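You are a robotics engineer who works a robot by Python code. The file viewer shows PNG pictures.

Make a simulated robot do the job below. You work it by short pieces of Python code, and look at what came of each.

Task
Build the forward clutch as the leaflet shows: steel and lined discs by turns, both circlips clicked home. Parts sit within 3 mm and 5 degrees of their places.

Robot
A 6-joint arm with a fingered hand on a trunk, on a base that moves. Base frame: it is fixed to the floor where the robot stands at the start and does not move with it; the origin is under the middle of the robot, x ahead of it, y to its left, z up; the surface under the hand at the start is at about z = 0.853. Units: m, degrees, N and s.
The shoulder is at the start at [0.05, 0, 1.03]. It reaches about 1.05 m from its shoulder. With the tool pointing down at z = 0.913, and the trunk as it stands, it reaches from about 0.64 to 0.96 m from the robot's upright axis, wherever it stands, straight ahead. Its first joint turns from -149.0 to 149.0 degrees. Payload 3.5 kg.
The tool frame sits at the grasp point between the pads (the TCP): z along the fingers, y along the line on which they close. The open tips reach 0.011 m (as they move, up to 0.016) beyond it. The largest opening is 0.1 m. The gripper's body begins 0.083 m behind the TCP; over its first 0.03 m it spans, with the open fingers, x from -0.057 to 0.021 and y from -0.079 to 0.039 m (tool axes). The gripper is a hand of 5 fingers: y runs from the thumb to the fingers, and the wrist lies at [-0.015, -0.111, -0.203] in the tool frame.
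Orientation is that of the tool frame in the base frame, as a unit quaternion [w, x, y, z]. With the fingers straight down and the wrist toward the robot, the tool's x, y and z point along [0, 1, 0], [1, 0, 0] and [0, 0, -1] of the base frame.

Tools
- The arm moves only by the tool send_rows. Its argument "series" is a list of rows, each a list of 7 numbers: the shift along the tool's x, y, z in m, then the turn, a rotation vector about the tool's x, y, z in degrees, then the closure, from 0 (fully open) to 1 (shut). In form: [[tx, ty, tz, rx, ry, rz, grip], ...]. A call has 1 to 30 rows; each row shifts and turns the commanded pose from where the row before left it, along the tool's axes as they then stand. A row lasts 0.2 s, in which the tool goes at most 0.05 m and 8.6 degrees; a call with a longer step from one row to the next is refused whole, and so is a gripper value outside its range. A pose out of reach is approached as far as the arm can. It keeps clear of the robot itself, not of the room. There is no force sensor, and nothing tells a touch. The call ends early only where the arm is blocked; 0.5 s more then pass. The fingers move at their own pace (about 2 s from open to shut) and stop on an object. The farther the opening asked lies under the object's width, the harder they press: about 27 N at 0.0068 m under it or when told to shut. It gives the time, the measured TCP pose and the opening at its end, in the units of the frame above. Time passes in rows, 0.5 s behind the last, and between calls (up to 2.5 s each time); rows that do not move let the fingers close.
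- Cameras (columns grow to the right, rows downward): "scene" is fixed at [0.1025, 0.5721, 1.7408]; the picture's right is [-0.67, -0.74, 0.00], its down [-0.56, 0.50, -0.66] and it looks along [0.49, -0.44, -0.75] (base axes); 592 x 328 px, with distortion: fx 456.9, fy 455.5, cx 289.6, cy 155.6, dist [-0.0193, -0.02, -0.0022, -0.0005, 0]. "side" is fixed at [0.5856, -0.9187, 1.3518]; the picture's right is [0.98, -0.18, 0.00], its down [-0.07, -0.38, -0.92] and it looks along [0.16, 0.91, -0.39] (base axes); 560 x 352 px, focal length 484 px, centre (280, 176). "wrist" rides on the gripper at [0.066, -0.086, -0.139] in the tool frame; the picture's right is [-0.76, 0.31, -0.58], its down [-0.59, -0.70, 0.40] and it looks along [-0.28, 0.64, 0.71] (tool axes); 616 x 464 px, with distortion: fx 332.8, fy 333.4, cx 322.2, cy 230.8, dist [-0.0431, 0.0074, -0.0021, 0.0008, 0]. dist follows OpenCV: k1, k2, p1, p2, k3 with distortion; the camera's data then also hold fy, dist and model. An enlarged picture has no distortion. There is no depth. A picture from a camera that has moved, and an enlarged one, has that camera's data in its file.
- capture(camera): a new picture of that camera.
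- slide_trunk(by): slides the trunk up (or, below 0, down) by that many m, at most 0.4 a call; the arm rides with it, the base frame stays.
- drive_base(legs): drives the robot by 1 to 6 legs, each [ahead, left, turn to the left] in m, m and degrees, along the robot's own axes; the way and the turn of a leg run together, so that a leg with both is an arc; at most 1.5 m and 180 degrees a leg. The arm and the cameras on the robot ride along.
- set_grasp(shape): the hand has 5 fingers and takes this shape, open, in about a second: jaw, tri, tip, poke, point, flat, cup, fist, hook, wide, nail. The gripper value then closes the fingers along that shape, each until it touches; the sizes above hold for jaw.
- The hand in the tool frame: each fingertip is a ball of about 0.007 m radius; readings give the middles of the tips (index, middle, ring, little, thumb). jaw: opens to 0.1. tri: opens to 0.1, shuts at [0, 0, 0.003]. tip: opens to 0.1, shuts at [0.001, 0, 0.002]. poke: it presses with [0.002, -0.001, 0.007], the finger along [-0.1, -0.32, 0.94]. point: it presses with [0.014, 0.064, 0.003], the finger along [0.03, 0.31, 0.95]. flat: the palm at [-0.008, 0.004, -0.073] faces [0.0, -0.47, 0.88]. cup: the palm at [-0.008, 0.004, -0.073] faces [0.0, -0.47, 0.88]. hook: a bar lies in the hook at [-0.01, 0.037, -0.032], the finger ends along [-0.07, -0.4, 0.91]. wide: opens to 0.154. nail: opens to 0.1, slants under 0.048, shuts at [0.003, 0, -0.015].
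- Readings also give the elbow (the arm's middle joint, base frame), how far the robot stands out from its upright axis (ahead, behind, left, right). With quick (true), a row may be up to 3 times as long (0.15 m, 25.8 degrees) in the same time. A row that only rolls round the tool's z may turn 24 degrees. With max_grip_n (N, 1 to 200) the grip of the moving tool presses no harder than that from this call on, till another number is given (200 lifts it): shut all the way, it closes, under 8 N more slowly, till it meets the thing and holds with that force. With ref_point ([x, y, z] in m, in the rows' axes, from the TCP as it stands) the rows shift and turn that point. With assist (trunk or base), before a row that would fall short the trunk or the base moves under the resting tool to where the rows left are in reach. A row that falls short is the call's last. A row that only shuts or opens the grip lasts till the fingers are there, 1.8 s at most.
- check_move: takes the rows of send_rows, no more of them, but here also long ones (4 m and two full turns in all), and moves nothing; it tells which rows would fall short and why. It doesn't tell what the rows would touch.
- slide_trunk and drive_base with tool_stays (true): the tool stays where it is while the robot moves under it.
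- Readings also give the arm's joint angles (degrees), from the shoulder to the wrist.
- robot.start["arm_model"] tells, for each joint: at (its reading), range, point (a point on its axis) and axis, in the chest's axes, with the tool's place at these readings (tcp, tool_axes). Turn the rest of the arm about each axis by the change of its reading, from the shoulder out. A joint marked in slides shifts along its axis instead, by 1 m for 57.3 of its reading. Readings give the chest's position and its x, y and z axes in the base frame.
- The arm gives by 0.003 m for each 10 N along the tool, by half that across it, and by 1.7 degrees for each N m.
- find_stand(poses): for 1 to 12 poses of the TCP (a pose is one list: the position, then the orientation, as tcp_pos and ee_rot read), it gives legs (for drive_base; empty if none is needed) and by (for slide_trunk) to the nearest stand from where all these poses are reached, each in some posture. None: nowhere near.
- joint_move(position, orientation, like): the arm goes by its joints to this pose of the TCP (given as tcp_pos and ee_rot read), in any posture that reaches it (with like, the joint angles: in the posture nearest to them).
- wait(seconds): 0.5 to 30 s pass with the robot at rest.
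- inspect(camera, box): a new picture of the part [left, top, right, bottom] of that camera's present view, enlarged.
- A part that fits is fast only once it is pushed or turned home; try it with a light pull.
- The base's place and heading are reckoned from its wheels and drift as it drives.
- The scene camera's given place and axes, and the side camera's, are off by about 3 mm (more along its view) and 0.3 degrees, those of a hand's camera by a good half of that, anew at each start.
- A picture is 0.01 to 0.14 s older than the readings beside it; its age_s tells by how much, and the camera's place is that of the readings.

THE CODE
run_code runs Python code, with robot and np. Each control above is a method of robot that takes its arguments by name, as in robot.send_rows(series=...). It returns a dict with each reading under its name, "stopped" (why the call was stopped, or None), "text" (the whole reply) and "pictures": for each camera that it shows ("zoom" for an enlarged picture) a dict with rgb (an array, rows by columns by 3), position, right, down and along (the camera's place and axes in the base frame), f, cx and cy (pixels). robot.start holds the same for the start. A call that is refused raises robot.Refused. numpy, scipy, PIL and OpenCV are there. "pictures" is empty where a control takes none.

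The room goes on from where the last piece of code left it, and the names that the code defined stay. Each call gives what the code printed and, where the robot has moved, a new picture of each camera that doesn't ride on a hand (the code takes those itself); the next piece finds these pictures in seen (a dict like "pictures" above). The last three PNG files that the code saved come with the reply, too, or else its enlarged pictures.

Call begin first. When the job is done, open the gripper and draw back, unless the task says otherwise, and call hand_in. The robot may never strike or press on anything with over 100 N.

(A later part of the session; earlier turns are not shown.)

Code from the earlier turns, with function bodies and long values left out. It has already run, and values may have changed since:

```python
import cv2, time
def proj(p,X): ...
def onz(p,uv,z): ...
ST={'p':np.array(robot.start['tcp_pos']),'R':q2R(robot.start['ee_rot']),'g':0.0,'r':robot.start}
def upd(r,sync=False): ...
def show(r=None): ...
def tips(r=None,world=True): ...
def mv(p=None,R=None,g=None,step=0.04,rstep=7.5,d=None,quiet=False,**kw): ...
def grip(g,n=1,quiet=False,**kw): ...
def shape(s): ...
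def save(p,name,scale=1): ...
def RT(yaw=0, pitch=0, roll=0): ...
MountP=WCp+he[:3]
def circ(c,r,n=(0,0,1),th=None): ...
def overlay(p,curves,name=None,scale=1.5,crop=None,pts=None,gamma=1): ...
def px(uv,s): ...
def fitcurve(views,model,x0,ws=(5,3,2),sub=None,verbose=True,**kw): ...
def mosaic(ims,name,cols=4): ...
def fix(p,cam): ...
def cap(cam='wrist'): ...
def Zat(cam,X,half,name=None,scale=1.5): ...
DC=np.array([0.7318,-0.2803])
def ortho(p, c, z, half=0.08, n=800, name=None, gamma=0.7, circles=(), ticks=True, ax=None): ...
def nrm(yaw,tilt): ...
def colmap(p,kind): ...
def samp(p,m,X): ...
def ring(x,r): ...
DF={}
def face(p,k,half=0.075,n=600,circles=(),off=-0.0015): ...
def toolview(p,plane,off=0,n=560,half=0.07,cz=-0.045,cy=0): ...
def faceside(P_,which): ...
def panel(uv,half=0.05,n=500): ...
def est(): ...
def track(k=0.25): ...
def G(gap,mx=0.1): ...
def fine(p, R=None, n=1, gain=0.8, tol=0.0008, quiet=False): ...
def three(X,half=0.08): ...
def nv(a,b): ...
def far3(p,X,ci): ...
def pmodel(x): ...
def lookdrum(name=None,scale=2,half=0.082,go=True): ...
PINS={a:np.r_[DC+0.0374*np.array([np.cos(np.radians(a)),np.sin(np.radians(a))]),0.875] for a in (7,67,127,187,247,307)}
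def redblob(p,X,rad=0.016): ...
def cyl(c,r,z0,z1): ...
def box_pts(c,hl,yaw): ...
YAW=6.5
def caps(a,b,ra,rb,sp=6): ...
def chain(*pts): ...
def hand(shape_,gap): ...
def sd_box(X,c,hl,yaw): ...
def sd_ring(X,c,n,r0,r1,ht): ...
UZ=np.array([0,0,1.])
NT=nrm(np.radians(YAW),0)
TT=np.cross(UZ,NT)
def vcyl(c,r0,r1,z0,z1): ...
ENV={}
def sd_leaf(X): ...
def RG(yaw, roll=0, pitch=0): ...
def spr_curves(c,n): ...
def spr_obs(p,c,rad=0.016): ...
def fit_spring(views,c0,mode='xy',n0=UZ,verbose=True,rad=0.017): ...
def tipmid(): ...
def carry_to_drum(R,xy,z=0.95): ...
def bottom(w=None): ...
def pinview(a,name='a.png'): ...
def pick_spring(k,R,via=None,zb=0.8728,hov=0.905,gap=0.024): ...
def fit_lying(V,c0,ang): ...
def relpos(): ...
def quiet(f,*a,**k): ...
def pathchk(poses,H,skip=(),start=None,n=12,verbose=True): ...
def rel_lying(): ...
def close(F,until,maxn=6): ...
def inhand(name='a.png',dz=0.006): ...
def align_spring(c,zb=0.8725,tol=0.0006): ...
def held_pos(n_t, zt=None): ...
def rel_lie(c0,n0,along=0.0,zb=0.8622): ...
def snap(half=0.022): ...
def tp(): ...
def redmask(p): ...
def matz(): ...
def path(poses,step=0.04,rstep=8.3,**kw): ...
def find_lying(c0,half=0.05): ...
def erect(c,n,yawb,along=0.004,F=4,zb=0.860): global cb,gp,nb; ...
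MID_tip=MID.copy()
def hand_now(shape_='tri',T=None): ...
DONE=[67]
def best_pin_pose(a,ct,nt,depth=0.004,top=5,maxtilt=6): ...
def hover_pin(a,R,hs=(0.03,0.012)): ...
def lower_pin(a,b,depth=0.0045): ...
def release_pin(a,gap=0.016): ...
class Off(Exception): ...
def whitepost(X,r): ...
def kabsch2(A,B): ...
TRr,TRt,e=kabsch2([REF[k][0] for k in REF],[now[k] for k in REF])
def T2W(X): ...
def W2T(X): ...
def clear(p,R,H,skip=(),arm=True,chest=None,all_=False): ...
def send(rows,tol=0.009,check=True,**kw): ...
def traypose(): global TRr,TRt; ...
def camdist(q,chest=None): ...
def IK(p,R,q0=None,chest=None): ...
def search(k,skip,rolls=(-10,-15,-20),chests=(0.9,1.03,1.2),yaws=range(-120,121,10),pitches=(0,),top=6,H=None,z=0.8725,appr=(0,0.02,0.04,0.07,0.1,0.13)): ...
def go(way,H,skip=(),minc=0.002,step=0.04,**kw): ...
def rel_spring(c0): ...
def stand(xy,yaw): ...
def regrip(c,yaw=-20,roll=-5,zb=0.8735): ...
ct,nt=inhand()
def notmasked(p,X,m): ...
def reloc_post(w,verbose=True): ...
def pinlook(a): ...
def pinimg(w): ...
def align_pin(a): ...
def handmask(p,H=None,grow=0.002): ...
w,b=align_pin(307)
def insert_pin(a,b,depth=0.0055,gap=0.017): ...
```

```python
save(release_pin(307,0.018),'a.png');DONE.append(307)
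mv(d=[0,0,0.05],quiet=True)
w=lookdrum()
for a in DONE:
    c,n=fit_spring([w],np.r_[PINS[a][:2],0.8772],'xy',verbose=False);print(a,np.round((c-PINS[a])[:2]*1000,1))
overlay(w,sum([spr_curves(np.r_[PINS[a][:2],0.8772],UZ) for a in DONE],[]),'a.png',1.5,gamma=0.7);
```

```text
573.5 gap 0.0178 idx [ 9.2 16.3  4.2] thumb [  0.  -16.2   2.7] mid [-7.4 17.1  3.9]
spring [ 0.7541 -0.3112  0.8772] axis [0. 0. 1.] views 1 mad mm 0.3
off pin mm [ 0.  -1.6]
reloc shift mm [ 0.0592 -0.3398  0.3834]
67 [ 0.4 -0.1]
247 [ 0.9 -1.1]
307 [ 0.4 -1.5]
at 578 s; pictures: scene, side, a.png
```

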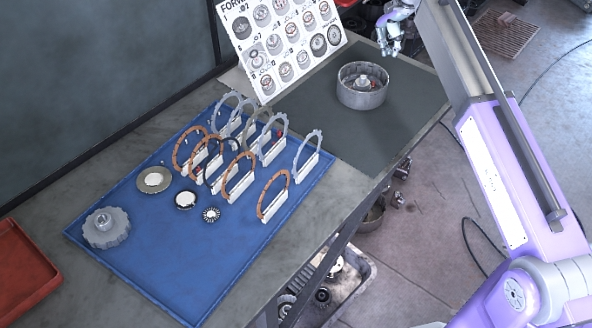

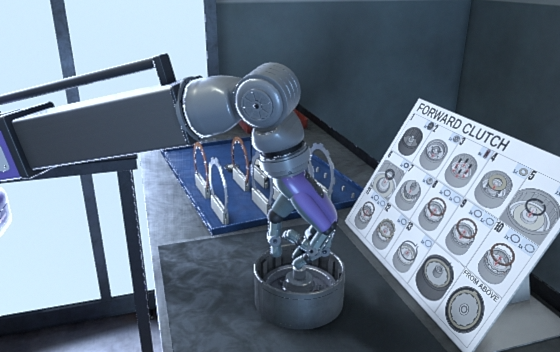

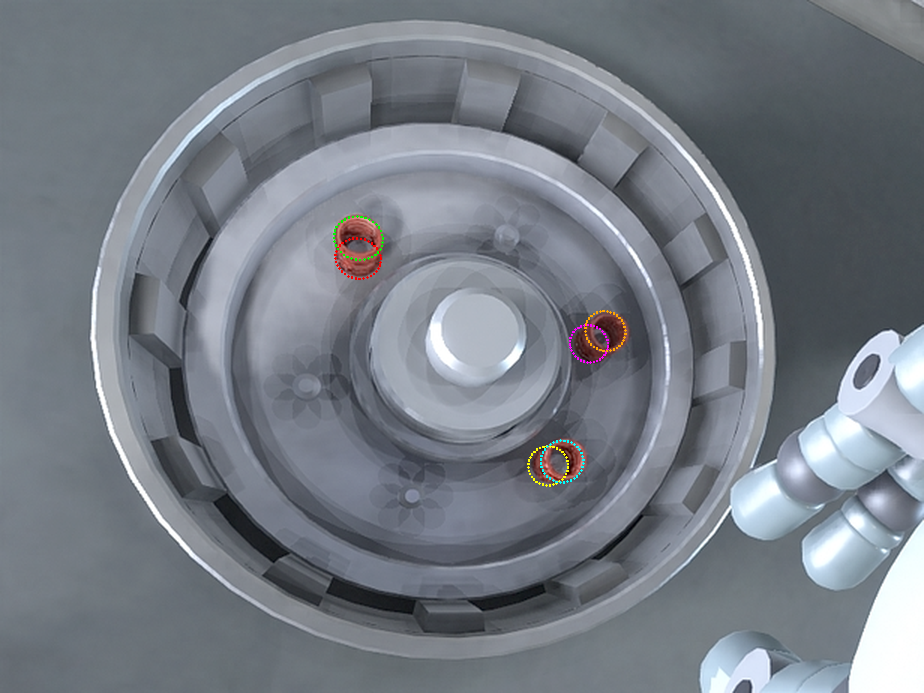

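```python
traypose();NTw=TRr@NT;TTw=TRr@TT;YW=YAW+np.degrees(np.arctan2(TRr[1,0],TRr[0,0]))
def cam_over(X,h,yaw=None,pitch=-24):
    R=RT(YW if yaw is None else yaw,pitch);return np.r_[X[:2],h]-R@MountP,R
Cw=T2W(DF['C'][:3]);print(Cw)
H3o=hand('tri',0.03)
go([([0.70,-0.1,1.08],RT(0,-10)),cam_over(Cw+TTw*0.03,1.21)],H3o);track()
w1=Zat('wrist',Cw+[0,0,0.03],0.06,'a.png',2)
ims=[]
for k in ('C','L3','S2','E'):
    X=T2W(DF[k][:3])+TTw*0.047;X[2]=0.884
    go([cam_over(X,1.21)],H3o);w=Zat('wrist',X,0.028);ims.append(ortho(w,X,0.884,0.015,350,ticks=False,ax=(-TTw,NTw),gamma=1))
mosaic(ims,'b.png',4)
```

```text
tray turned 7.23 centre [37.1 15.4] corners [76, 81, 16, 33] fit 0.36
[0.7334 0.2194 0.9235]
path clearance (0.0383, 'ears', (9, 22, 3), array([0.764, 0.191, 1.046])) IK bad [] 0 end q [-13.8 108.8   0.   16.1  -0.1 -95.8   0.1]
path clearance (0.0363, 'ears', (8, 22, 3), array([0.762, 0.201, 1.045])) IK bad [] 0 end q [-15.1 108.9   0.   16.1  -0.3 -95.8   1.4]
path clearance (0.0379, 'ears', (9, 22, 3), array([0.764, 0.209, 1.046])) IK bad [] 0 end q [-15.1 107.7   0.   18.8  -0.3 -94.7   1.3]
path clearance (0.0346, 'E', (-9, 22, 4), array([0.756, 0.086, 1.046])) IK bad [] 0 end q [ -3.3 109.9   0.   14.    2.4 -97.   -9.9]
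path clearance (0.0352, 'S3', (9, 22, 3), array([0.794, 0.07 , 1.046])) IK bad [] 0 end q [ -4.  108.6   0.   16.7   2.2 -95.8  -9.3]
at 588 s; pictures: scene, side, a.png, b.png
```

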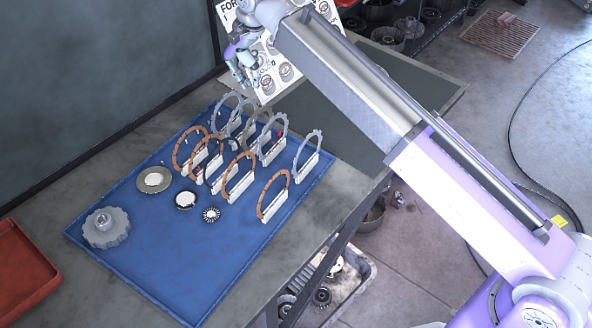

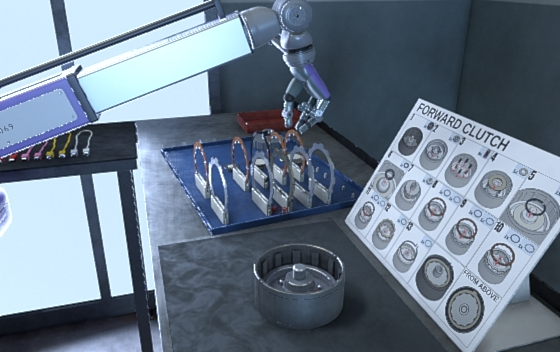

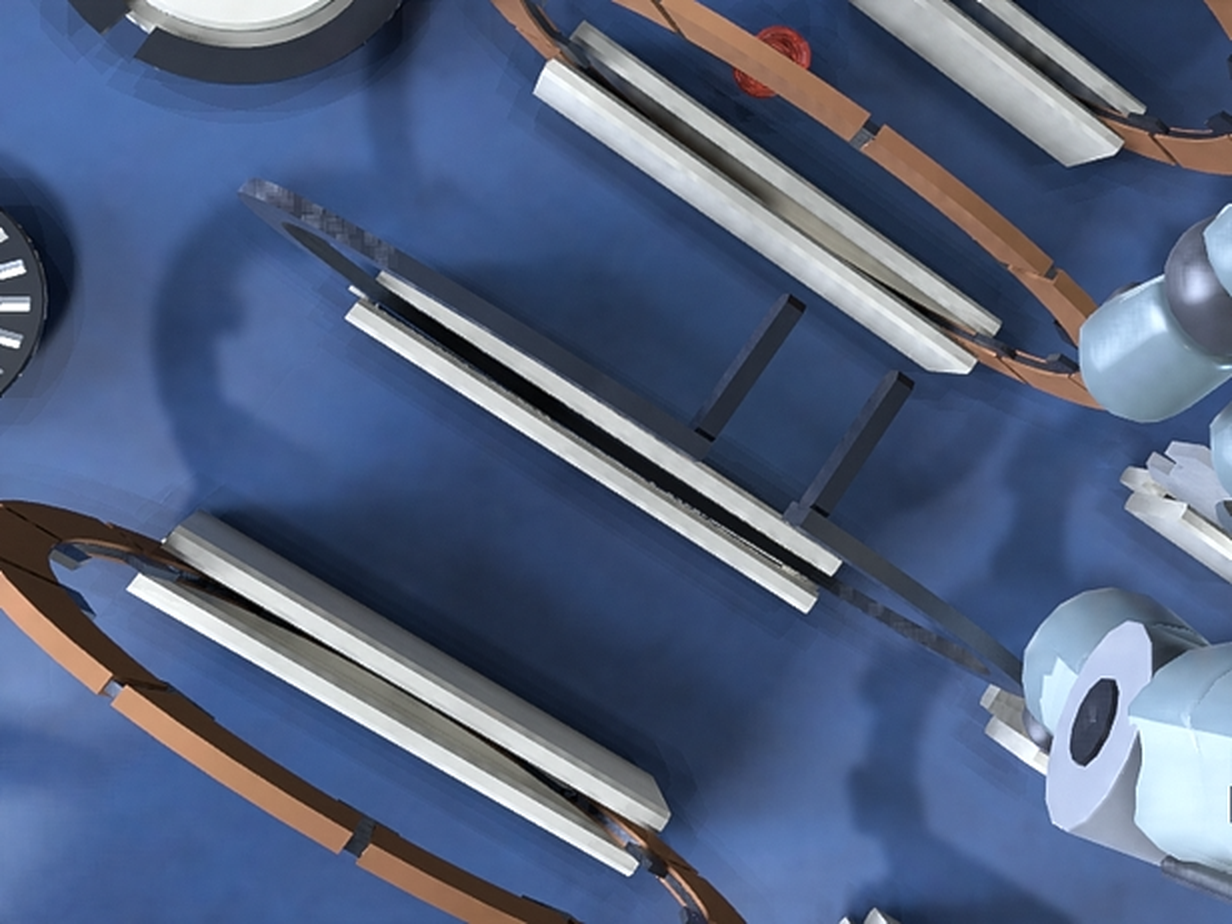

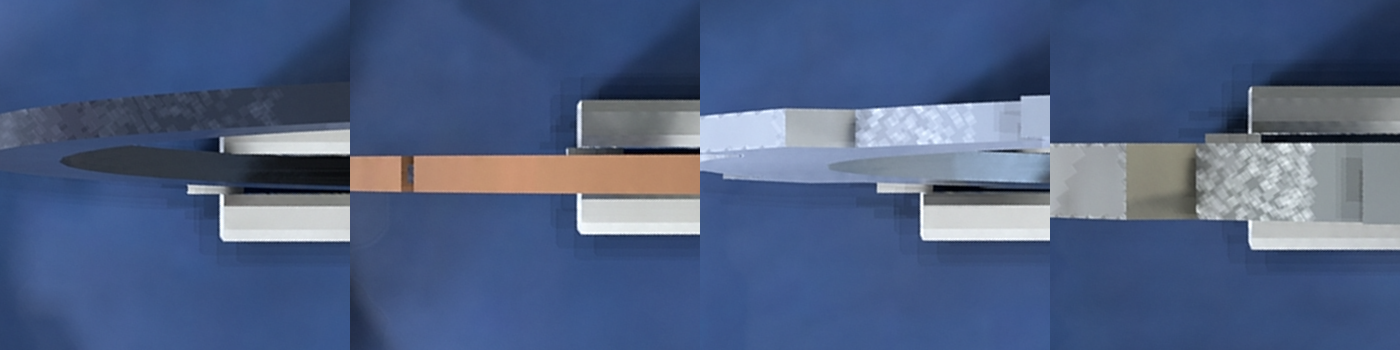

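```python
E_=onz(w1,px([(788,294),(805,305),(695,428),(713,440),(898,371),(915,382),(812,504),(829,515)],2),0.990)
print(np.c_[(E_-Cw)@NTw,(E_-Cw)@TTw]*1000)
Em=E_.mean(0)
s=Zat('side',Em,0.022);q=Zat('scene',Em,0.025)
def earbox(zt):
    E_=onz(w1,px([(788,294),(805,305),(695,428),(713,440),(898,371),(915,382),(812,504),(829,515)],2),zt)
    return [np.vstack([np.linspace(E_[a],E_[b],12) for a,b in ((0,2),(1,3),(4,6),(5,7))]),np.vstack([np.linspace(E_[a],E_[b],12) for a,b in ((0,2),(1,3),(4,6),(5,7))])-[0,0,0.007]]
mosaic([overlay(v,earbox(0.990),None,1.2,gamma=0.6) for v in (s,q)],'a.png',2)
for ch in (1.03,1.2):
    for z in (0.99,1.10): print(ch,z,IK(np.r_[Em[:2],z],RG(YW-90,0),chest=[0,0,ch]))
```

```text
[[ 24.9011   0.7803]
 [ 24.9834  -1.6075]
 [  6.3238   0.4739]
 [  6.3136  -2.0152]
 [ 24.8732 -15.3542]
 [ 24.9572 -17.8462]
 [  6.446  -15.8724]
 [  6.4683 -18.3051]]
1.03 0.99 (array([ -25.8,  102.5,    0. ,   15.6,  -38. , -107.2,   92. ]), True)
1.03 1.1 (array([ -25.8,  110.4,    0. ,   17.3,  -39.8, -113.3,   86.7]), True)
1.2 0.99 (array([-25.8,  89.4,   0. ,  14.5, -36.3, -96.8, 100.1]), True)
1.2 1.1 (array([ -25.8,   98. ,    0. ,   14.9,  -37.3, -103.6,   94.9]), True)
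at 588 s; pictures: a.png
```

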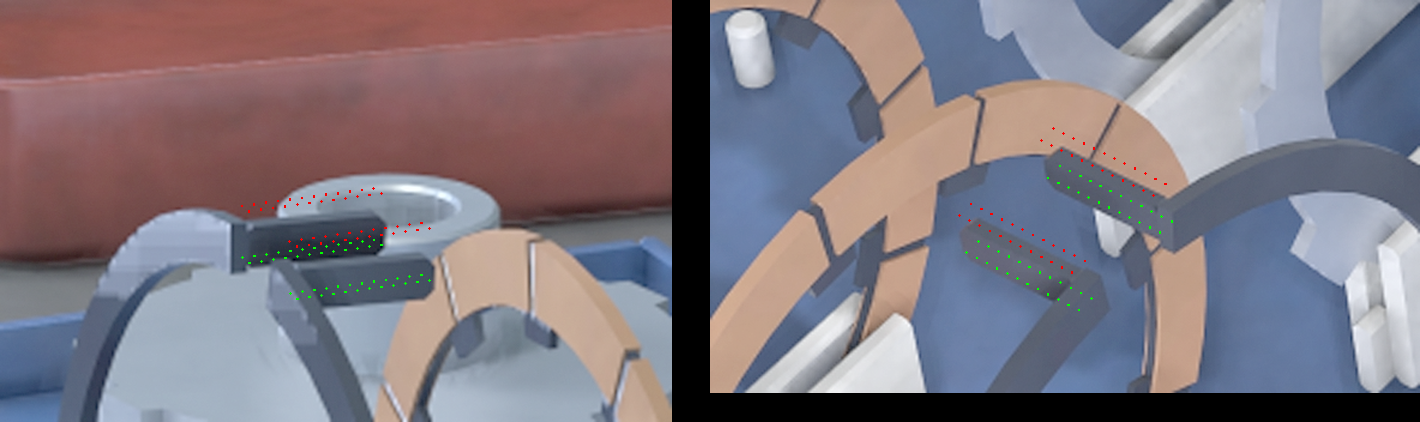

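```python
E_=onz(w1,px([(788,294),(805,305),(695,428),(713,440),(898,371),(915,382),(812,504),(829,515)],2),0.9863)
EP=E_.mean(0)+NTw*0.003;EP[2]=0.9836;print(EP,(EP-Cw)@NTw)
def trunk(by):
    r=upd(robot.slide_trunk(by=by));ST['p']=ST['p']+[0,0,by];print(r['chest position'],r['stopped']);show()
go([([0.72,0.12,1.06],RT(0,-5))],H3o)
trunk(0.165)
shape('tip');grip(G(0.032),n=3);MID=MID_tip.copy()
Hc=hand('tip',0.032);R_=RG(YW-90,0);pe=EP-R_@MID
go([(pe+[0,0,0.08],R_)],Hc);track(0.5);fine(pe+[0,0,0.08],R_)
go([(pe+[0,0,0.02],R_)],Hc,skip=('ears',),step=0.015);track()
w=Zat('wrist',EP,0.035);s=Zat('side',EP+[0,0,0.01],0.03)
T=tips(world=False)[[0,4]]@w['Rt'].T+w['tcp'];print(w['tcp']+w['Rt']@MID-EP)
mosaic([overlay(v,[b-[0,0,k] for b,k in zip(earbox(0.9863),(0,-0.0015))],None,1.2,gamma=0.6,pts=T) for v in (w,s)],'a.png',2)
```

```text
[0.754  0.2148 0.9836] 0.018938005150561394
path clearance (0.0374, 'S3', (9, 22, 3), array([0.788, 0.074, 1.047])) IK bad [] 0 end q [-10.3 112.4   0.    8.8  -5.5 -80.8   9.6]
[0.001, 0.0012, 1.1936] None
t 592.1 tcp [0.7214 0.12   1.2268] err mm [ 1.4 -0.   1.8] rot err [ 0.1 -0.1  0.2] gap 0.017 J [-10.1, 112.7, 0.0, 8.9, -5.2, -81.0, 9.3] stopped None
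gap 0.034 tips [-0.0005, 0.023, 0.004] [-0.0089, -0.0117, -0.032] [-0.0001, -0.0238, 0.0027]
path clearance (0.0648, 'ears', (0, -23, 3), array([0.754, 0.214, 1.067])) IK bad [] 0 end q [ -25.6   95.9    0.    14.8  -37.  -101.8   96. ]
fine err mm [-0.6  0.1  1.6] rot [-0.05  0.08  0.28]
path clearance (0.0133, 'C', (0, -23, 3), array([0.754, 0.214, 1.007])) IK bad [] 0 end q [-25.6  91.1   0.   14.7 -36.4 -98.   98.9]
[-0.0002 -0.0007  0.0219]
at 601 s; pictures: scene, side, a.png
```

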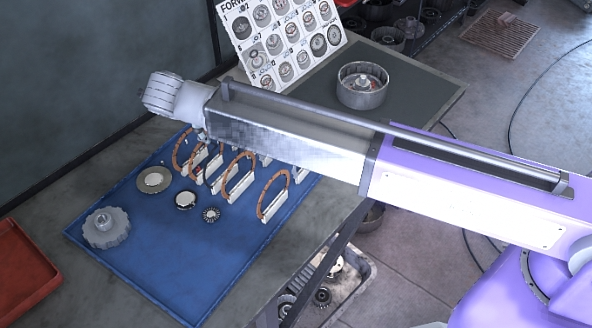

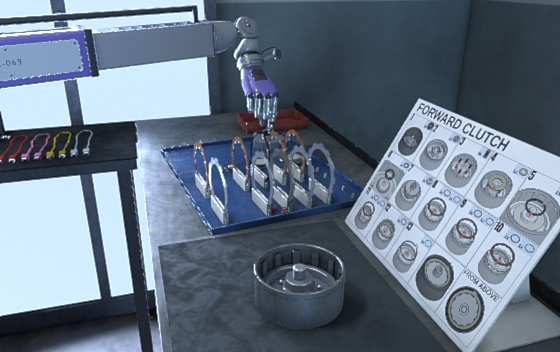

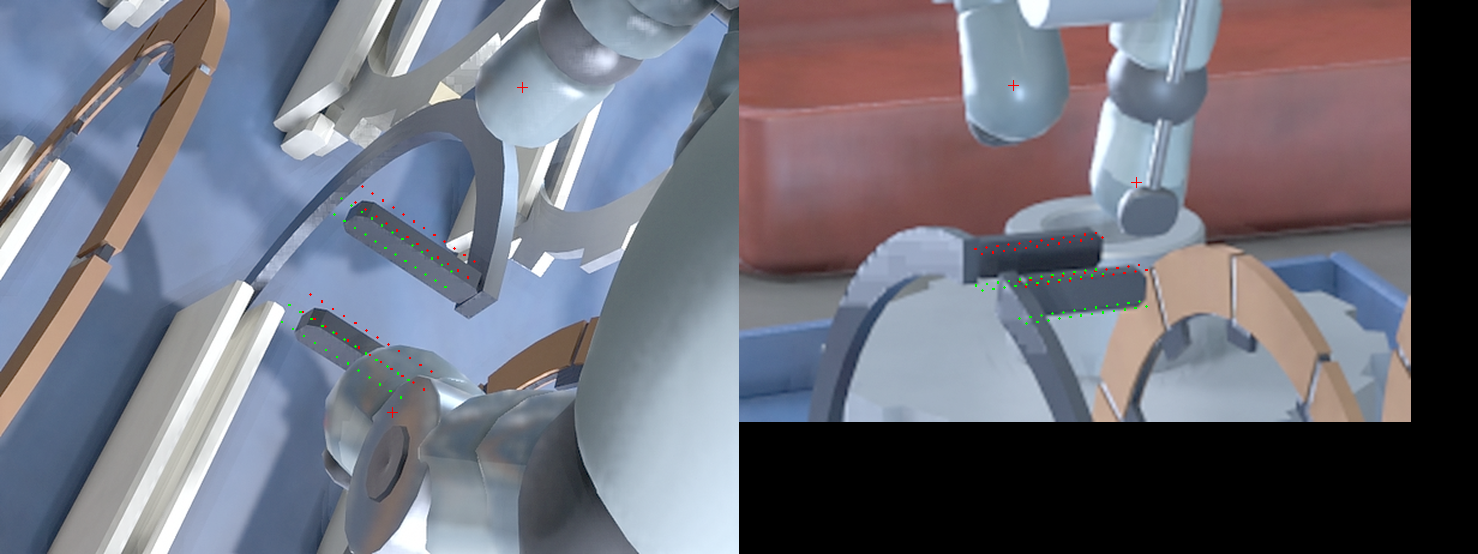

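```python
EP2=EP-NTw*0.0015+TTw*0.001+[0,0,0.0004];R_=RG(YW-90,0,-6);pe=EP2-R_@MID
mv(pe+[0,0,0.008],R_,step=0.006,quiet=True);w=est();e=EP2-(w['tcp']+w['Rt']@MID);print(e)
mv(d=e*[0.6,0.6,1],step=0.003,quiet=True);w=est();e=EP2-(w['tcp']+w['Rt']@MID);print(e)
w=Zat('wrist',EP,0.03);s=Zat('side',EP+[0,0,0.003],0.025)
T=tips(world=False)[[0,4]]@w['Rt'].T+w['tcp']
mosaic([overlay(v,[],None,1.2,gamma=0.6,pts=np.r_[T,[T.mean(0)]]) for v in (w,s)],'a.png',2)
```

```text
[ 0.0013  0.001  -0.0095]
[-0.0007 -0.0004  0.001 ]
at 603 s; pictures: scene, side, a.png
```

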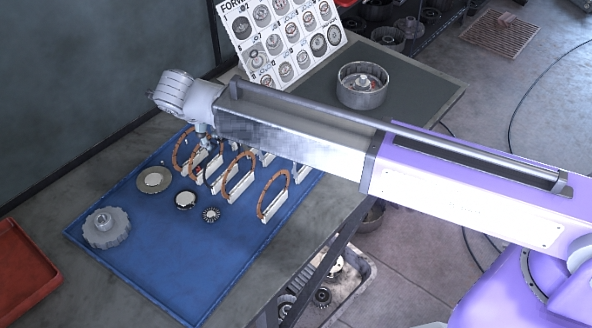

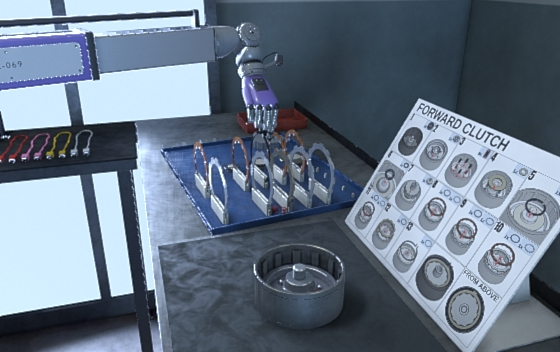

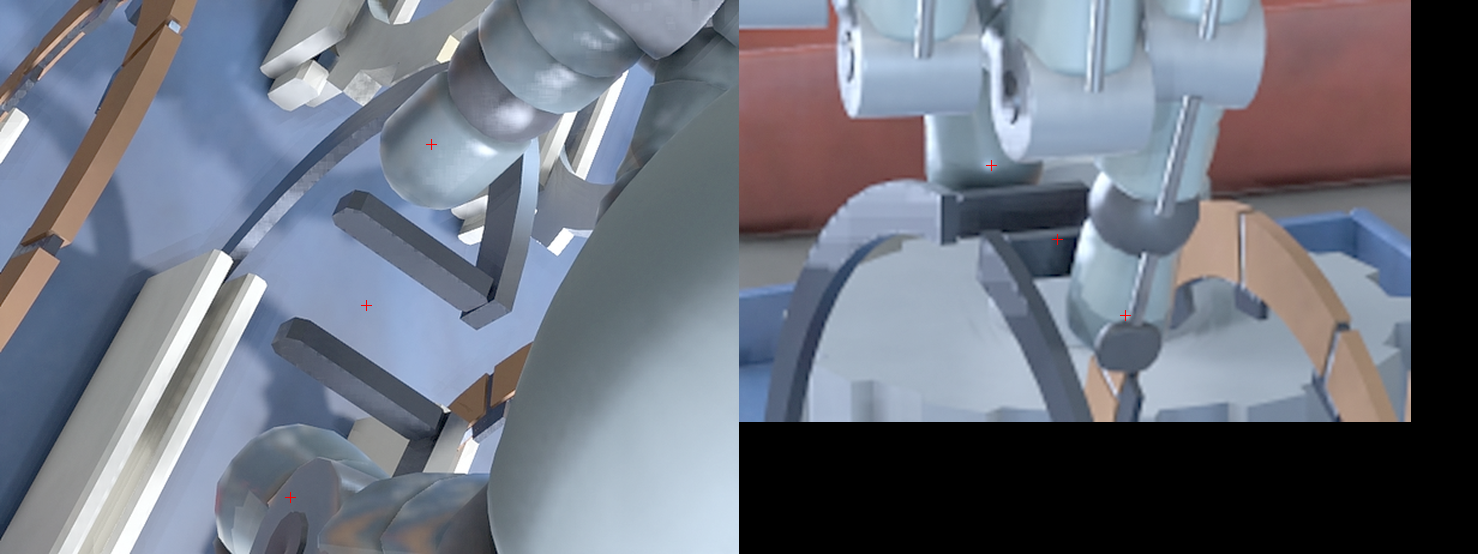

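```python
mv(d=[0,0,0.0006],quiet=True)
for i in range(3): grip(1,n=2,max_grip_n=8,quiet=True);tp()
ims=[Zat('wrist',EP,0.03)['rgb'],Zat('side',EP+[0,0,0.003],0.025)['rgb']]
mv(d=[0,0,0.008],step=0.003);tp()
ims+=[Zat('wrist',EP+[0,0,0.008],0.03)['rgb'],Zat('side',EP+[0,0,-0.04],0.07)['rgb']]
mosaic(ims,'a.png',2)
```

```text
605.4 gap 0.0207 idx [ 0.4 14.7  3.1] thumb [  0.5 -14.5   2.6] mid [ -8.  -16.2 -43. ]
606.0 gap 0.0207 idx [ 0.4 14.7  3.1] thumb [  0.5 -14.5   2.6] mid [ -8.3 -16.1 -48.3]
606.5 gap 0.0207 idx [ 0.4 14.7  3.1] thumb [  0.5 -14.5   2.6] mid [ -8.2 -15.2 -49.1]
t 607.4 tcp [0.7522 0.2161 0.9969] err mm [-0.7  0.8  2.9] rot err [0.5 0.1 0.2] gap 0.0206 J [-24.0, 91.3, 0.0, 14.2, -30.3, -96.2, 98.0] stopped None
607.4 gap 0.0206 idx [ 0.4 14.7  3.1] thumb [  0.5 -14.5   2.6] mid [ -8.2 -15.2 -49.1]
at 607 s; pictures: scene, side, a.png
```

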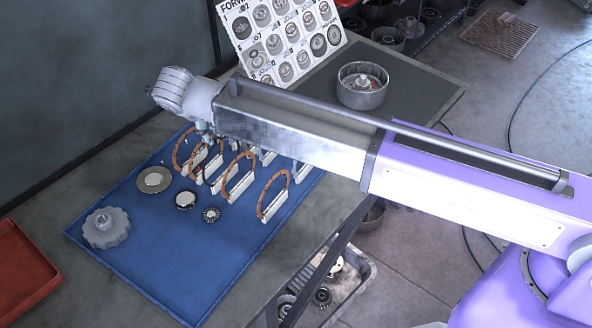

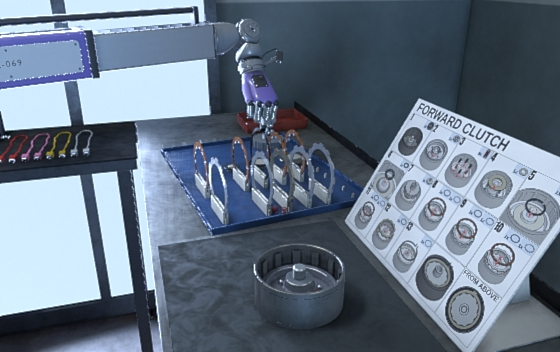

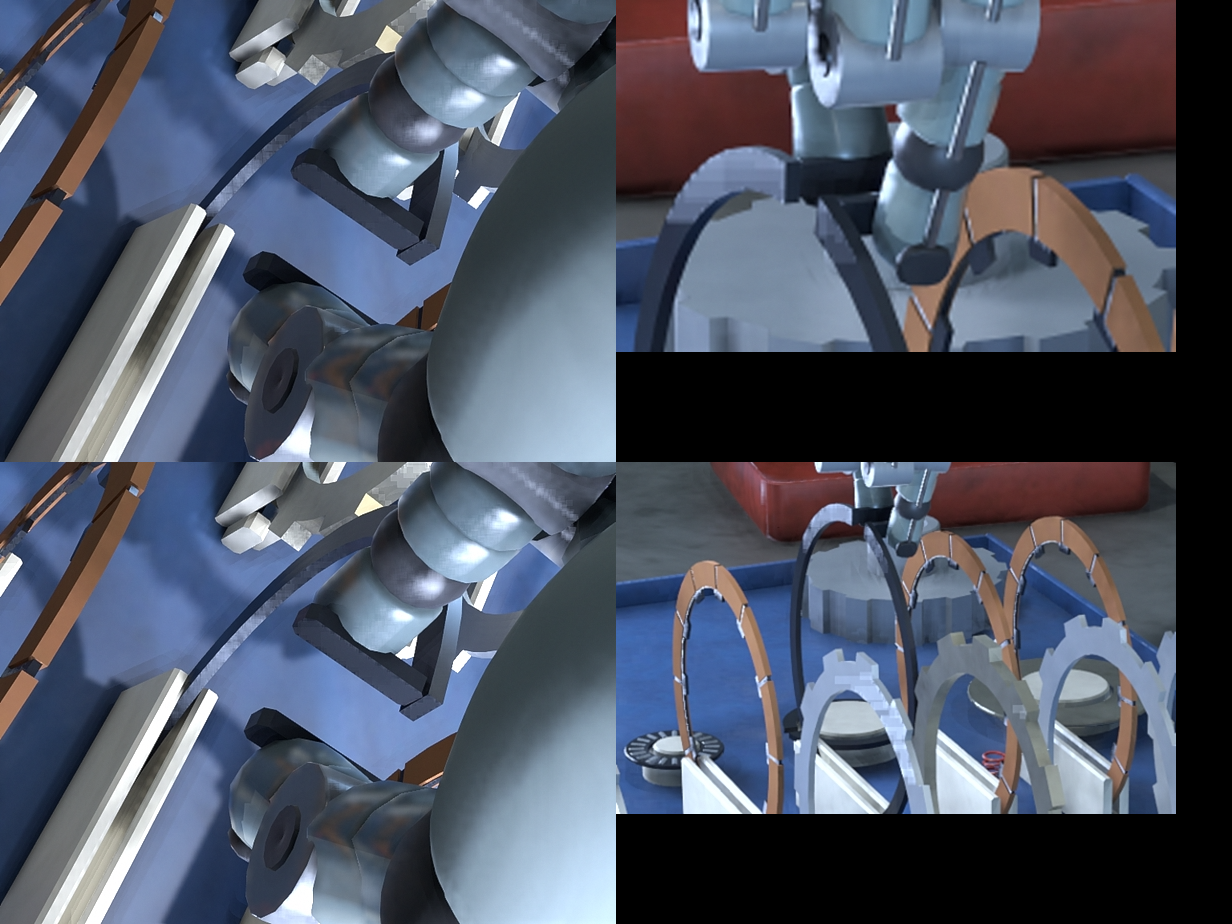

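```python
ENVC={k:ENV.pop(k) for k in ('C','ears')}
mv(d=[0,0,0.045],step=0.006)
s1=Zat('side',EP+[0,0,-0.02],0.08)['rgb']
Bc=T2W([0.690,0.437,0.855]);print(Bc)
p1=np.r_[Bc[:2]+NTw[:2]*0.012,1.02];R1=RG(YW-90,10,0)
go([(ST['p']+TTw*0.15,ST['R']),(p1,R1)],Hc,step=0.02);tp()
V=[Zat('side',p1-[0,0,0.06],0.09),Zat('scene',p1-[0,0,0.06],0.09),cap()]
mosaic([s1]+[v['rgb'] for v in V],'a.png',2)
```

```text
t 609.5 tcp [0.7524 0.2164 1.0408] err mm [-0.5  1.1  1.8] rot err [0.5 0.1 0.2] gap 0.0132 J [-24.0, 94.8, 0.0, 14.4, -30.5, -99.2, 96.2] stopped None
[0.7055 0.4512 0.855 ]
path clearance (0.0526, 'L3', (0, 23, 3), array([0.747, 0.24 , 1.039])) IK bad [] 0 end q [ -42.8   91.6    0.    18.8  -37.2 -101.1  118.2]
613.0 gap 0.0132 idx [ 0.4 14.7  3.1] thumb [ -0.9 -12.9   2.4] mid [ -8.2 -15.2 -49.1]
at 613 s; pictures: scene, side, a.png
```

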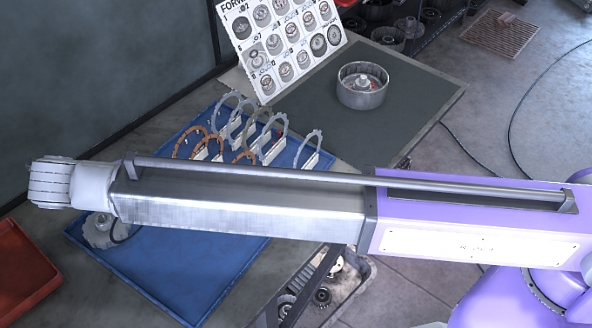

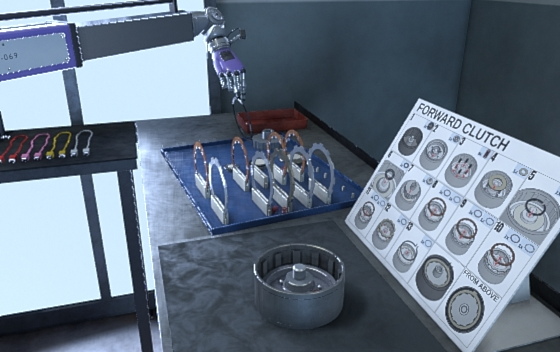

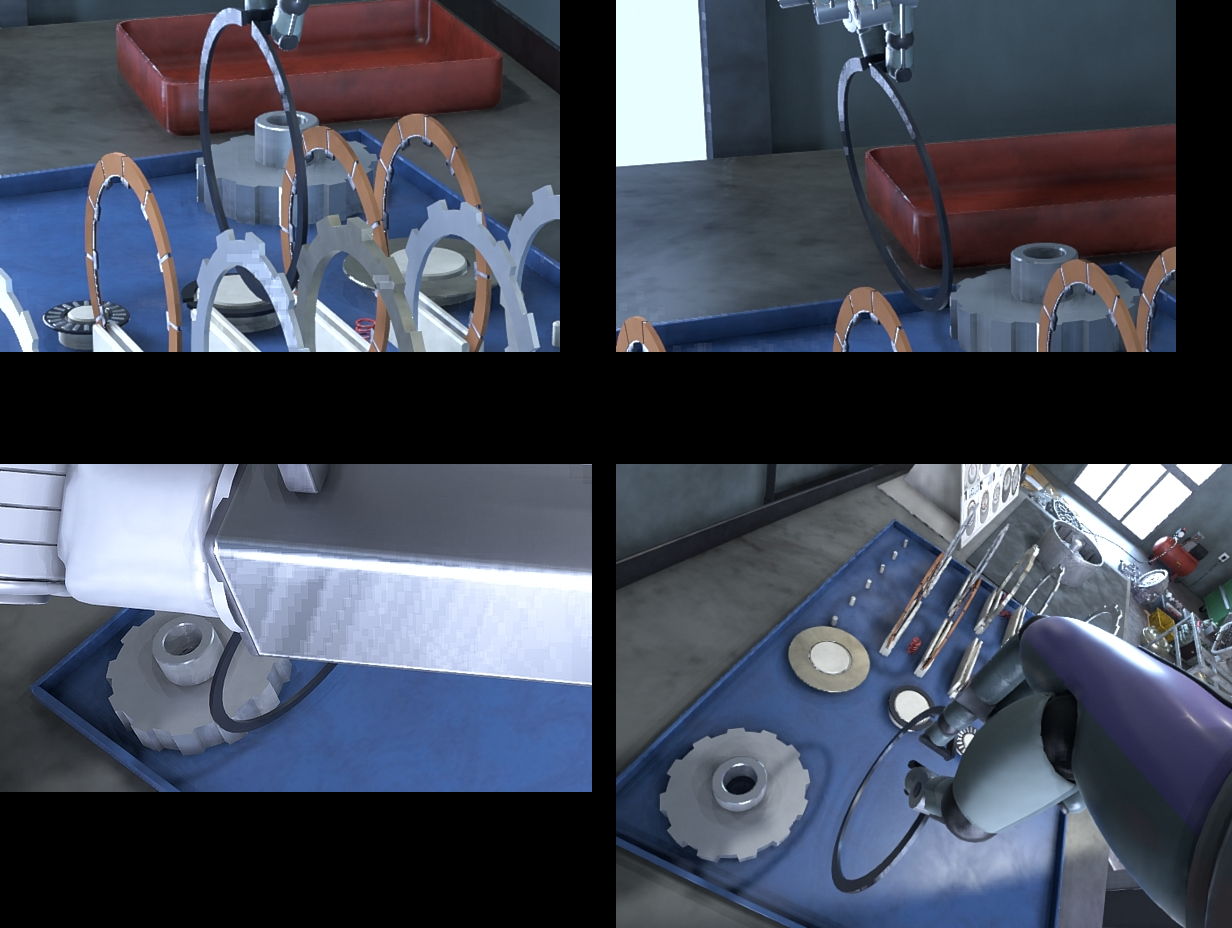

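```python
def pinch_at(B,phi,u):
    f=np.radians(phi);return B-0.1298*(np.sin(f)*u-np.cos(f)*UZ)+0.0145*(np.cos(f)*u+np.sin(f)*UZ)
R_=RG(YW-90,45,0);pp=pinch_at(Bc+[0,0,0.015],45,NTw)
go([(pinch_at(Bc+[0,0,0.035],28,NTw)-RG(YW-90,28)@MID,RG(YW-90,28)),(pp-R_@MID,R_)],Hc,step=0.015);track();tp()
def ringC(m,phi,u,skew=0):
    f=np.radians(phi);d=np.sin(f)*u-np.cos(f)*UZ;n=np.cos(f)*u+np.sin(f)*UZ;t=np.cross(n,d);c=m+0.0633*(d*np.cos(skew)+t*np.sin(skew))-0.013*n
    return [circ(c,0.0633,n)]
w=cap();V=[Zat('side',pp+[0.04,0,-0.04],0.08),Zat('scene',pp+[0.04,0,-0.04],0.08),w];m=w['tcp']+w['Rt']@MID
mosaic([overlay(v,ringC(m,45,NTw),None,1) for v in V],'a.png',2)
```

```text
path clearance (0.1095, 'table', (0, -23, 3), array([0.624, 0.431, 0.974])) IK bad [] 0 end q [-51.5  82.4   0.    9.4 -56.2 -81.2 152.3]
615.8 gap 0.0206 idx [ 0.9 16.   3.6] thumb [  0.2 -13.2   2. ] mid [ -8.2 -15.2 -49.1]
at 616 s; pictures: scene, side, a.png
```

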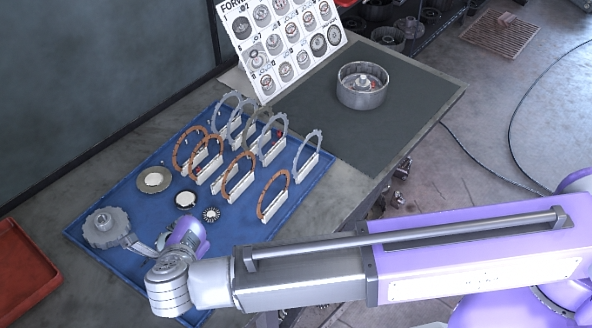

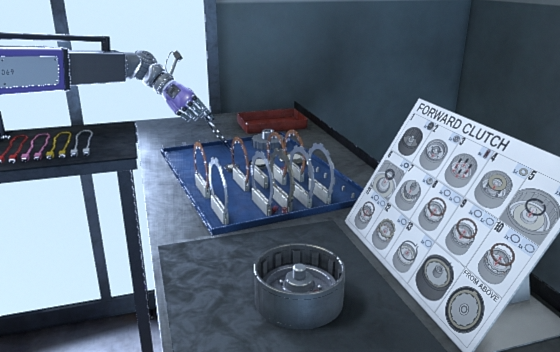

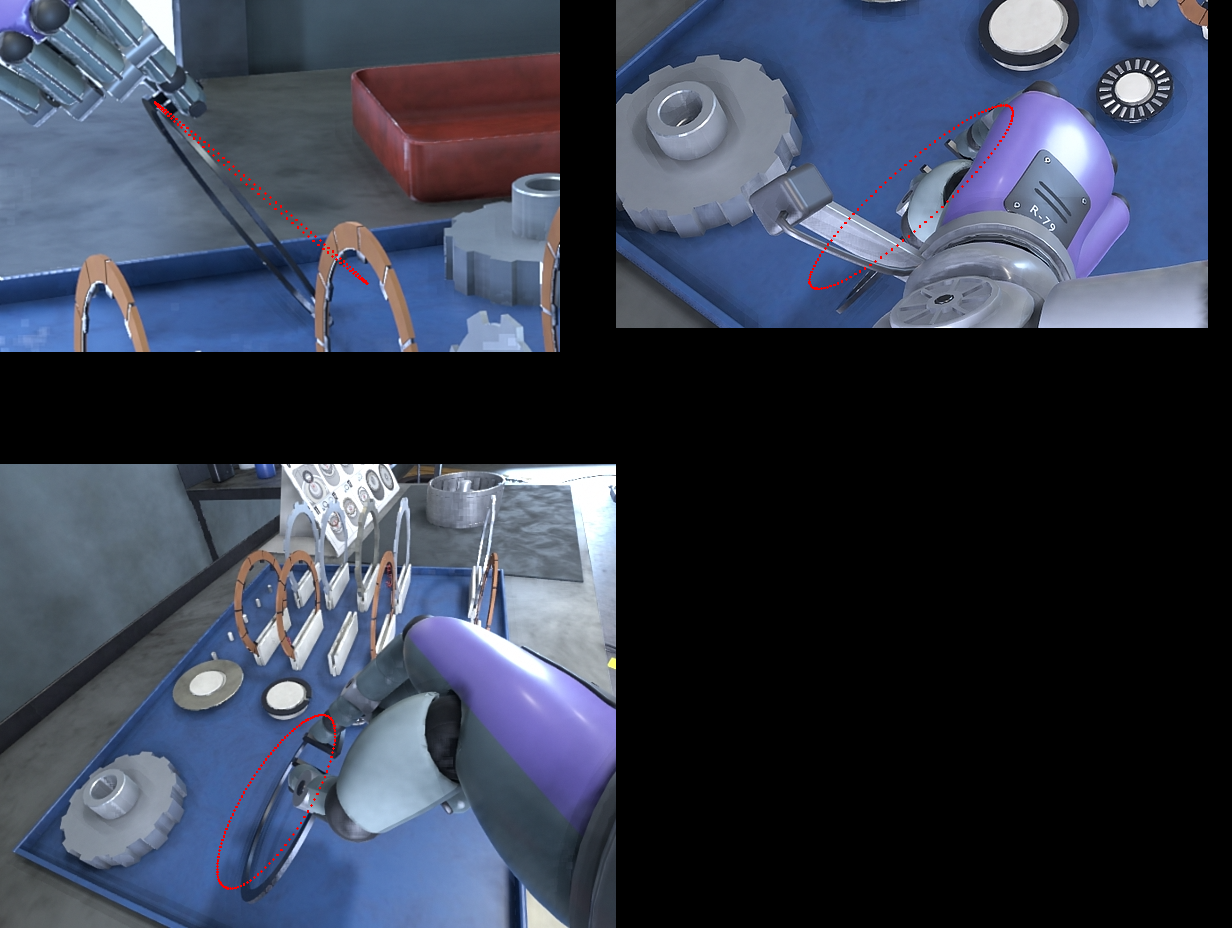

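```python
import inspect as _i
print(ST['p'],ST['mp'],ST['g'],pp,Bc,NTw,TTw,YW)
three(pp+np.array([0,0,-0.05]))
```

```text
[0.6233 0.4311 0.9747] [0.6209 0.4315 0.9773] 1.0 [0.6263 0.4319 0.972 ] [0.7055 0.4512 0.855 ] [0.9714 0.2373 0.    ] [-0.2373  0.9714  0.    ] 13.725961076862287
at 616 s; pictures: 1014_zoom.png, 1015_zoom.png, 1016_zoom.png
```

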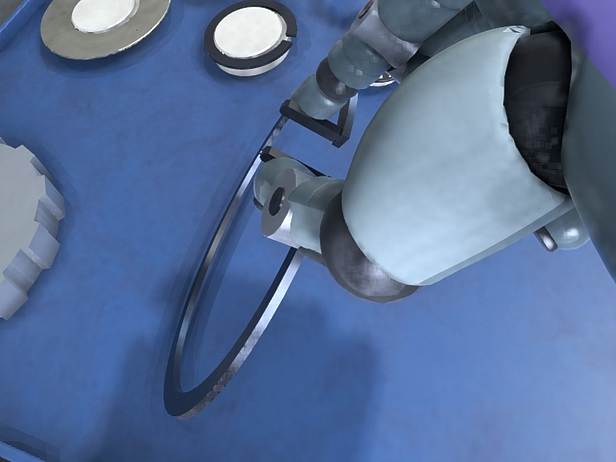

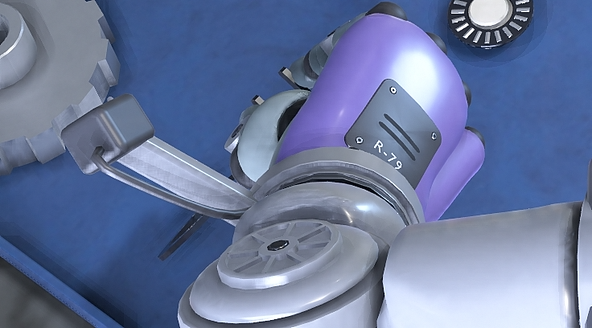

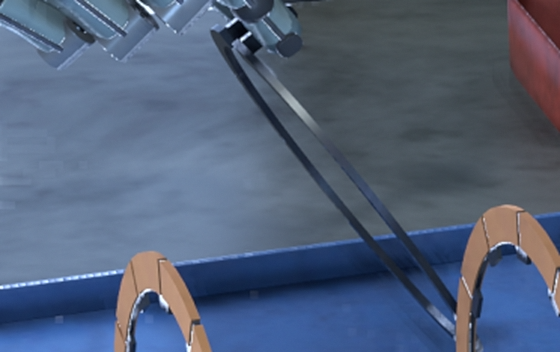

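```python
R=ST['R'].copy()
m=(tips()[0]+tips()[4])/2;print('m',m)
w=cap('wrist');sd=Zat('side',pp+[0.03,0,-0.05],0.09);sc=cap('scene')
cs=[ringC(m,ph,NTw)[0] for ph in (30,34,38)]
mosaic([overlay(w,cs,scale=1),overlay(sd,cs,scale=1.1)],'a.png',2)
B=m+0.1298*(np.sin(np.radians(33))*NTw-np.cos(np.radians(33))*UZ)-0.0145*(np.cos(np.radians(33))*NTw+np.sin(np.radians(33))*UZ)
print(B,W2T(B[None]))
for Bx in (B,B+0.015*NTw):
    Bx=Bx.copy();Bx[2]=0.855
    way=[(pinch_at(Bx,ph,NTw)-R@MID,R) for ph in (45,55,65,75,83,90)]
    print([w_[0].round(3) for w_ in way]);pathchk(way,Hc)
    print(clear(way[-1][0],R,Hc,all_=True))
```

```text
m [0.6235 0.4307 0.9757]
[0.6804 0.4446 0.8589] [[0.6642 0.4336 0.8589]]
[array([0.599, 0.424, 0.959]), array([0.583, 0.42 , 0.943]), array([0.57 , 0.417, 0.925]), array([0.56 , 0.415, 0.904]), array([0.555, 0.414, 0.887]), array([0.552, 0.413, 0.871])]
path clearance (-0.0002, 'rimF', (-48, 14, -47), array([0.552, 0.413, 0.871])) IK bad [] 0 end q [-56.   72.1   0.    7.5 -57.1 -79.1 163.4]
[(-0.0002, 'rimF', (-48, 14, -47)), (0.0069, 'table', (0, -23, 3)), (0.112, 'brg', (1, 23, 3)), (0.1317, 'L1', (-11, 31, -43))]
[array([0.614, 0.428, 0.959]), array([0.597, 0.424, 0.943]), array([0.584, 0.421, 0.925]), array([0.575, 0.418, 0.904]), array([0.569, 0.417, 0.887]), array([0.567, 0.417, 0.871])]
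path clearance (-0.0034, 'rimF', (-48, 14, -47), array([0.567, 0.417, 0.871])) IK bad [] 0 end q [-55.   72.4   0.    8.1 -57.2 -78.5 162.7]
[(-0.0034, 'rimF', (-48, 14, -47)), (0.0069, 'table', (0, -23, 3)), (0.1033, 'brg', (1, 23, 3)), (0.1305, 'L1', (-11, 30, -56))]
at 616 s; pictures: a.png
```

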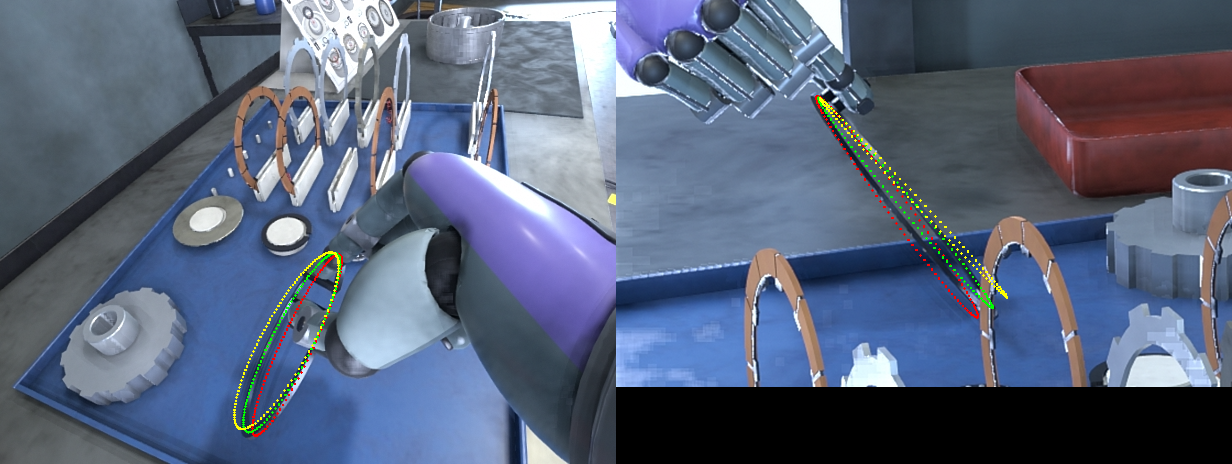

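```python
for off in (0,0.015,0.025,0.035,0.045,0.055):
    Bx=B+off*NTw;Bx[2]=0.855
    p=pinch_at(Bx,90,NTw)-R@MID
    print(off,W2T(Bx[None]).round(3),clear(p,R,Hc,all_=True)[:2])
```

```text
0 [[0.664 0.434 0.855]] [(-0.0002, 'rimF', (-48, 14, -47)), (0.0069, 'table', (0, -23, 3))]
0.015 [[0.679 0.435 0.855]] [(-0.0034, 'rimF', (-48, 14, -47)), (0.0069, 'table', (0, -23, 3))]
0.025 [[0.689 0.436 0.855]] [(0.0035, 'rimF', (-48, 15, -54)), (0.0069, 'table', (0, -23, 3))]
0.035 [[0.699 0.438 0.855]] [(0.0069, 'table', (0, -23, 3)), (0.0105, 'rimF', (-48, 16, -60))]
0.045 [[0.709 0.439 0.855]] [(0.0069, 'table', (0, -23, 3)), (0.0175, 'rimF', (-49, 16, -67))]
0.055 [[0.719 0.44  0.855]] [(0.0069, 'table', (0, -23, 3)), (0.023, 'rimF', (-49, 18, -84))]
at 616 s; pictures: none, as the robot has not moved
```

```python
B0=B.copy();B0[2]=0.8555
ps=[(pinch_at(B0,ph,NTw)-R@MID,R,1) for ph in (39,45,51,57,63)]
path(ps,step=0.012);show()
s1=Zat('side',B0+[-0.05,0,0.03],0.09)
ps=[(pinch_at(B0+o*NTw,ph,NTw)-R@MID,R,1) for ph,o in ((68,0.012),(73,0.025),(78,0.038))]
path(ps,step=0.008);show();tp()
w=cap('wrist');s2=Zat('side',B0+[-0.05,0,0.03],0.09)
m=(tips()[0]+tips()[4])/2
mosaic([overlay(w,ringC(m,78,NTw),scale=1),s1['rgb'],s2['rgb']],'a.png',2)
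```

```text
t 618.8 tcp [0.5709 0.417  0.9304] err mm [-1.3 -0.9  1.2] rot err [0.3 0.1 0.2] gap 0.0198 J [-54.6, 77.8, 0.0, 7.4, -56.2, -80.8, 157.9] stopped None
t 620.4 tcp [0.594  0.4238 0.9001] err mm [-0.6  0.4  1.6] rot err [0.3 0.1 0.2] gap 0.0197 J [-53.2, 75.5, 0.0, 8.8, -56.7, -78.4, 159.1] stopped None
620.4 gap 0.0197 idx [ 0.9 16.   3.6] thumb [  0.5 -14.8   2.8] mid [ -8.2 -15.2 -49.1]
at 620 s; pictures: scene, side, a.png
```

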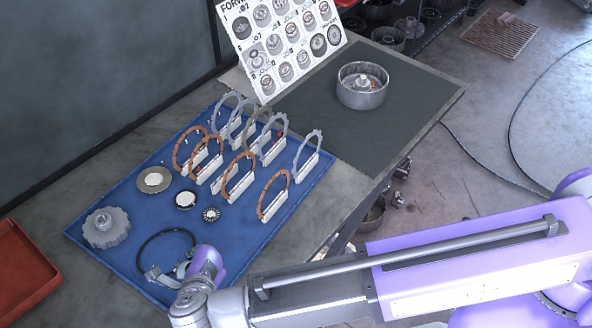

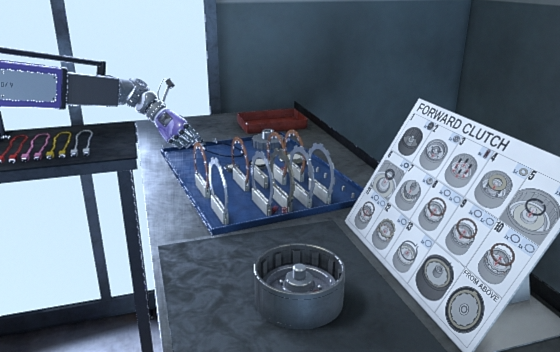

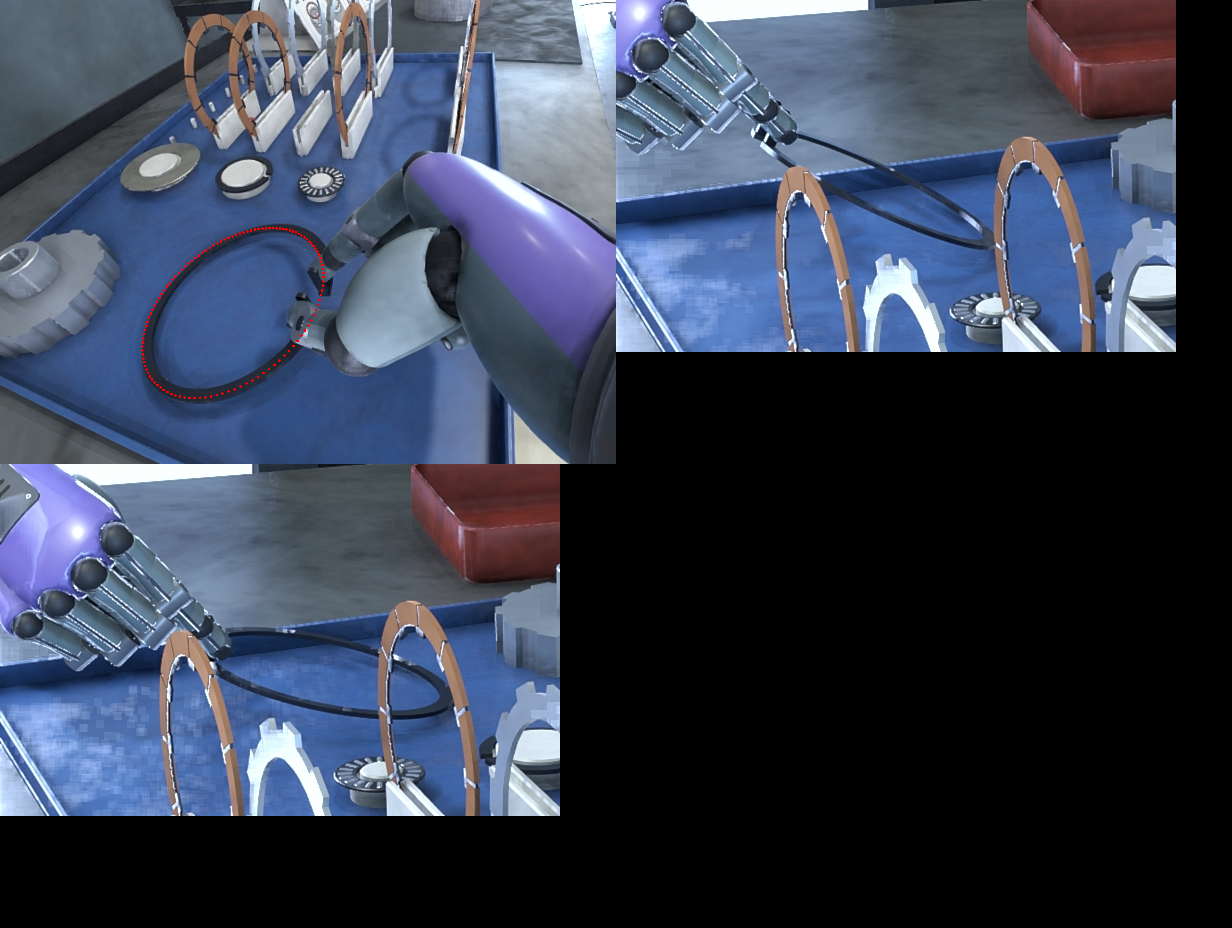

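```python
ps=[(pinch_at(B0+0.038*NTw,ph,NTw)-R@MID,R,1) for ph in (84,88,90)]
path(ps,step=0.006);show();tp()
m=(tips()[0]+tips()[4])/2;print(m)
z=three(m+0.02*NTw,0.06)
```

```text
t 622.0 tcp [0.5894 0.4218 0.8743] err mm [ 0.4 -0.2  2.5] rot err [0.3 0.1 0.2] gap 0.0197 J [-53.5, 73.0, 0.0, 9.0, -57.2, -77.3, 161.3] stopped None
622.0 gap 0.0197 idx [ 0.8 15.2  3.3] thumb [  0.5 -14.8   2.8] mid [ -8.2 -15.2 -49.1]
[0.592  0.4223 0.8726]
at 622 s; pictures: scene, side, 1030_zoom.png, 1031_zoom.png, 1032_zoom.png
```

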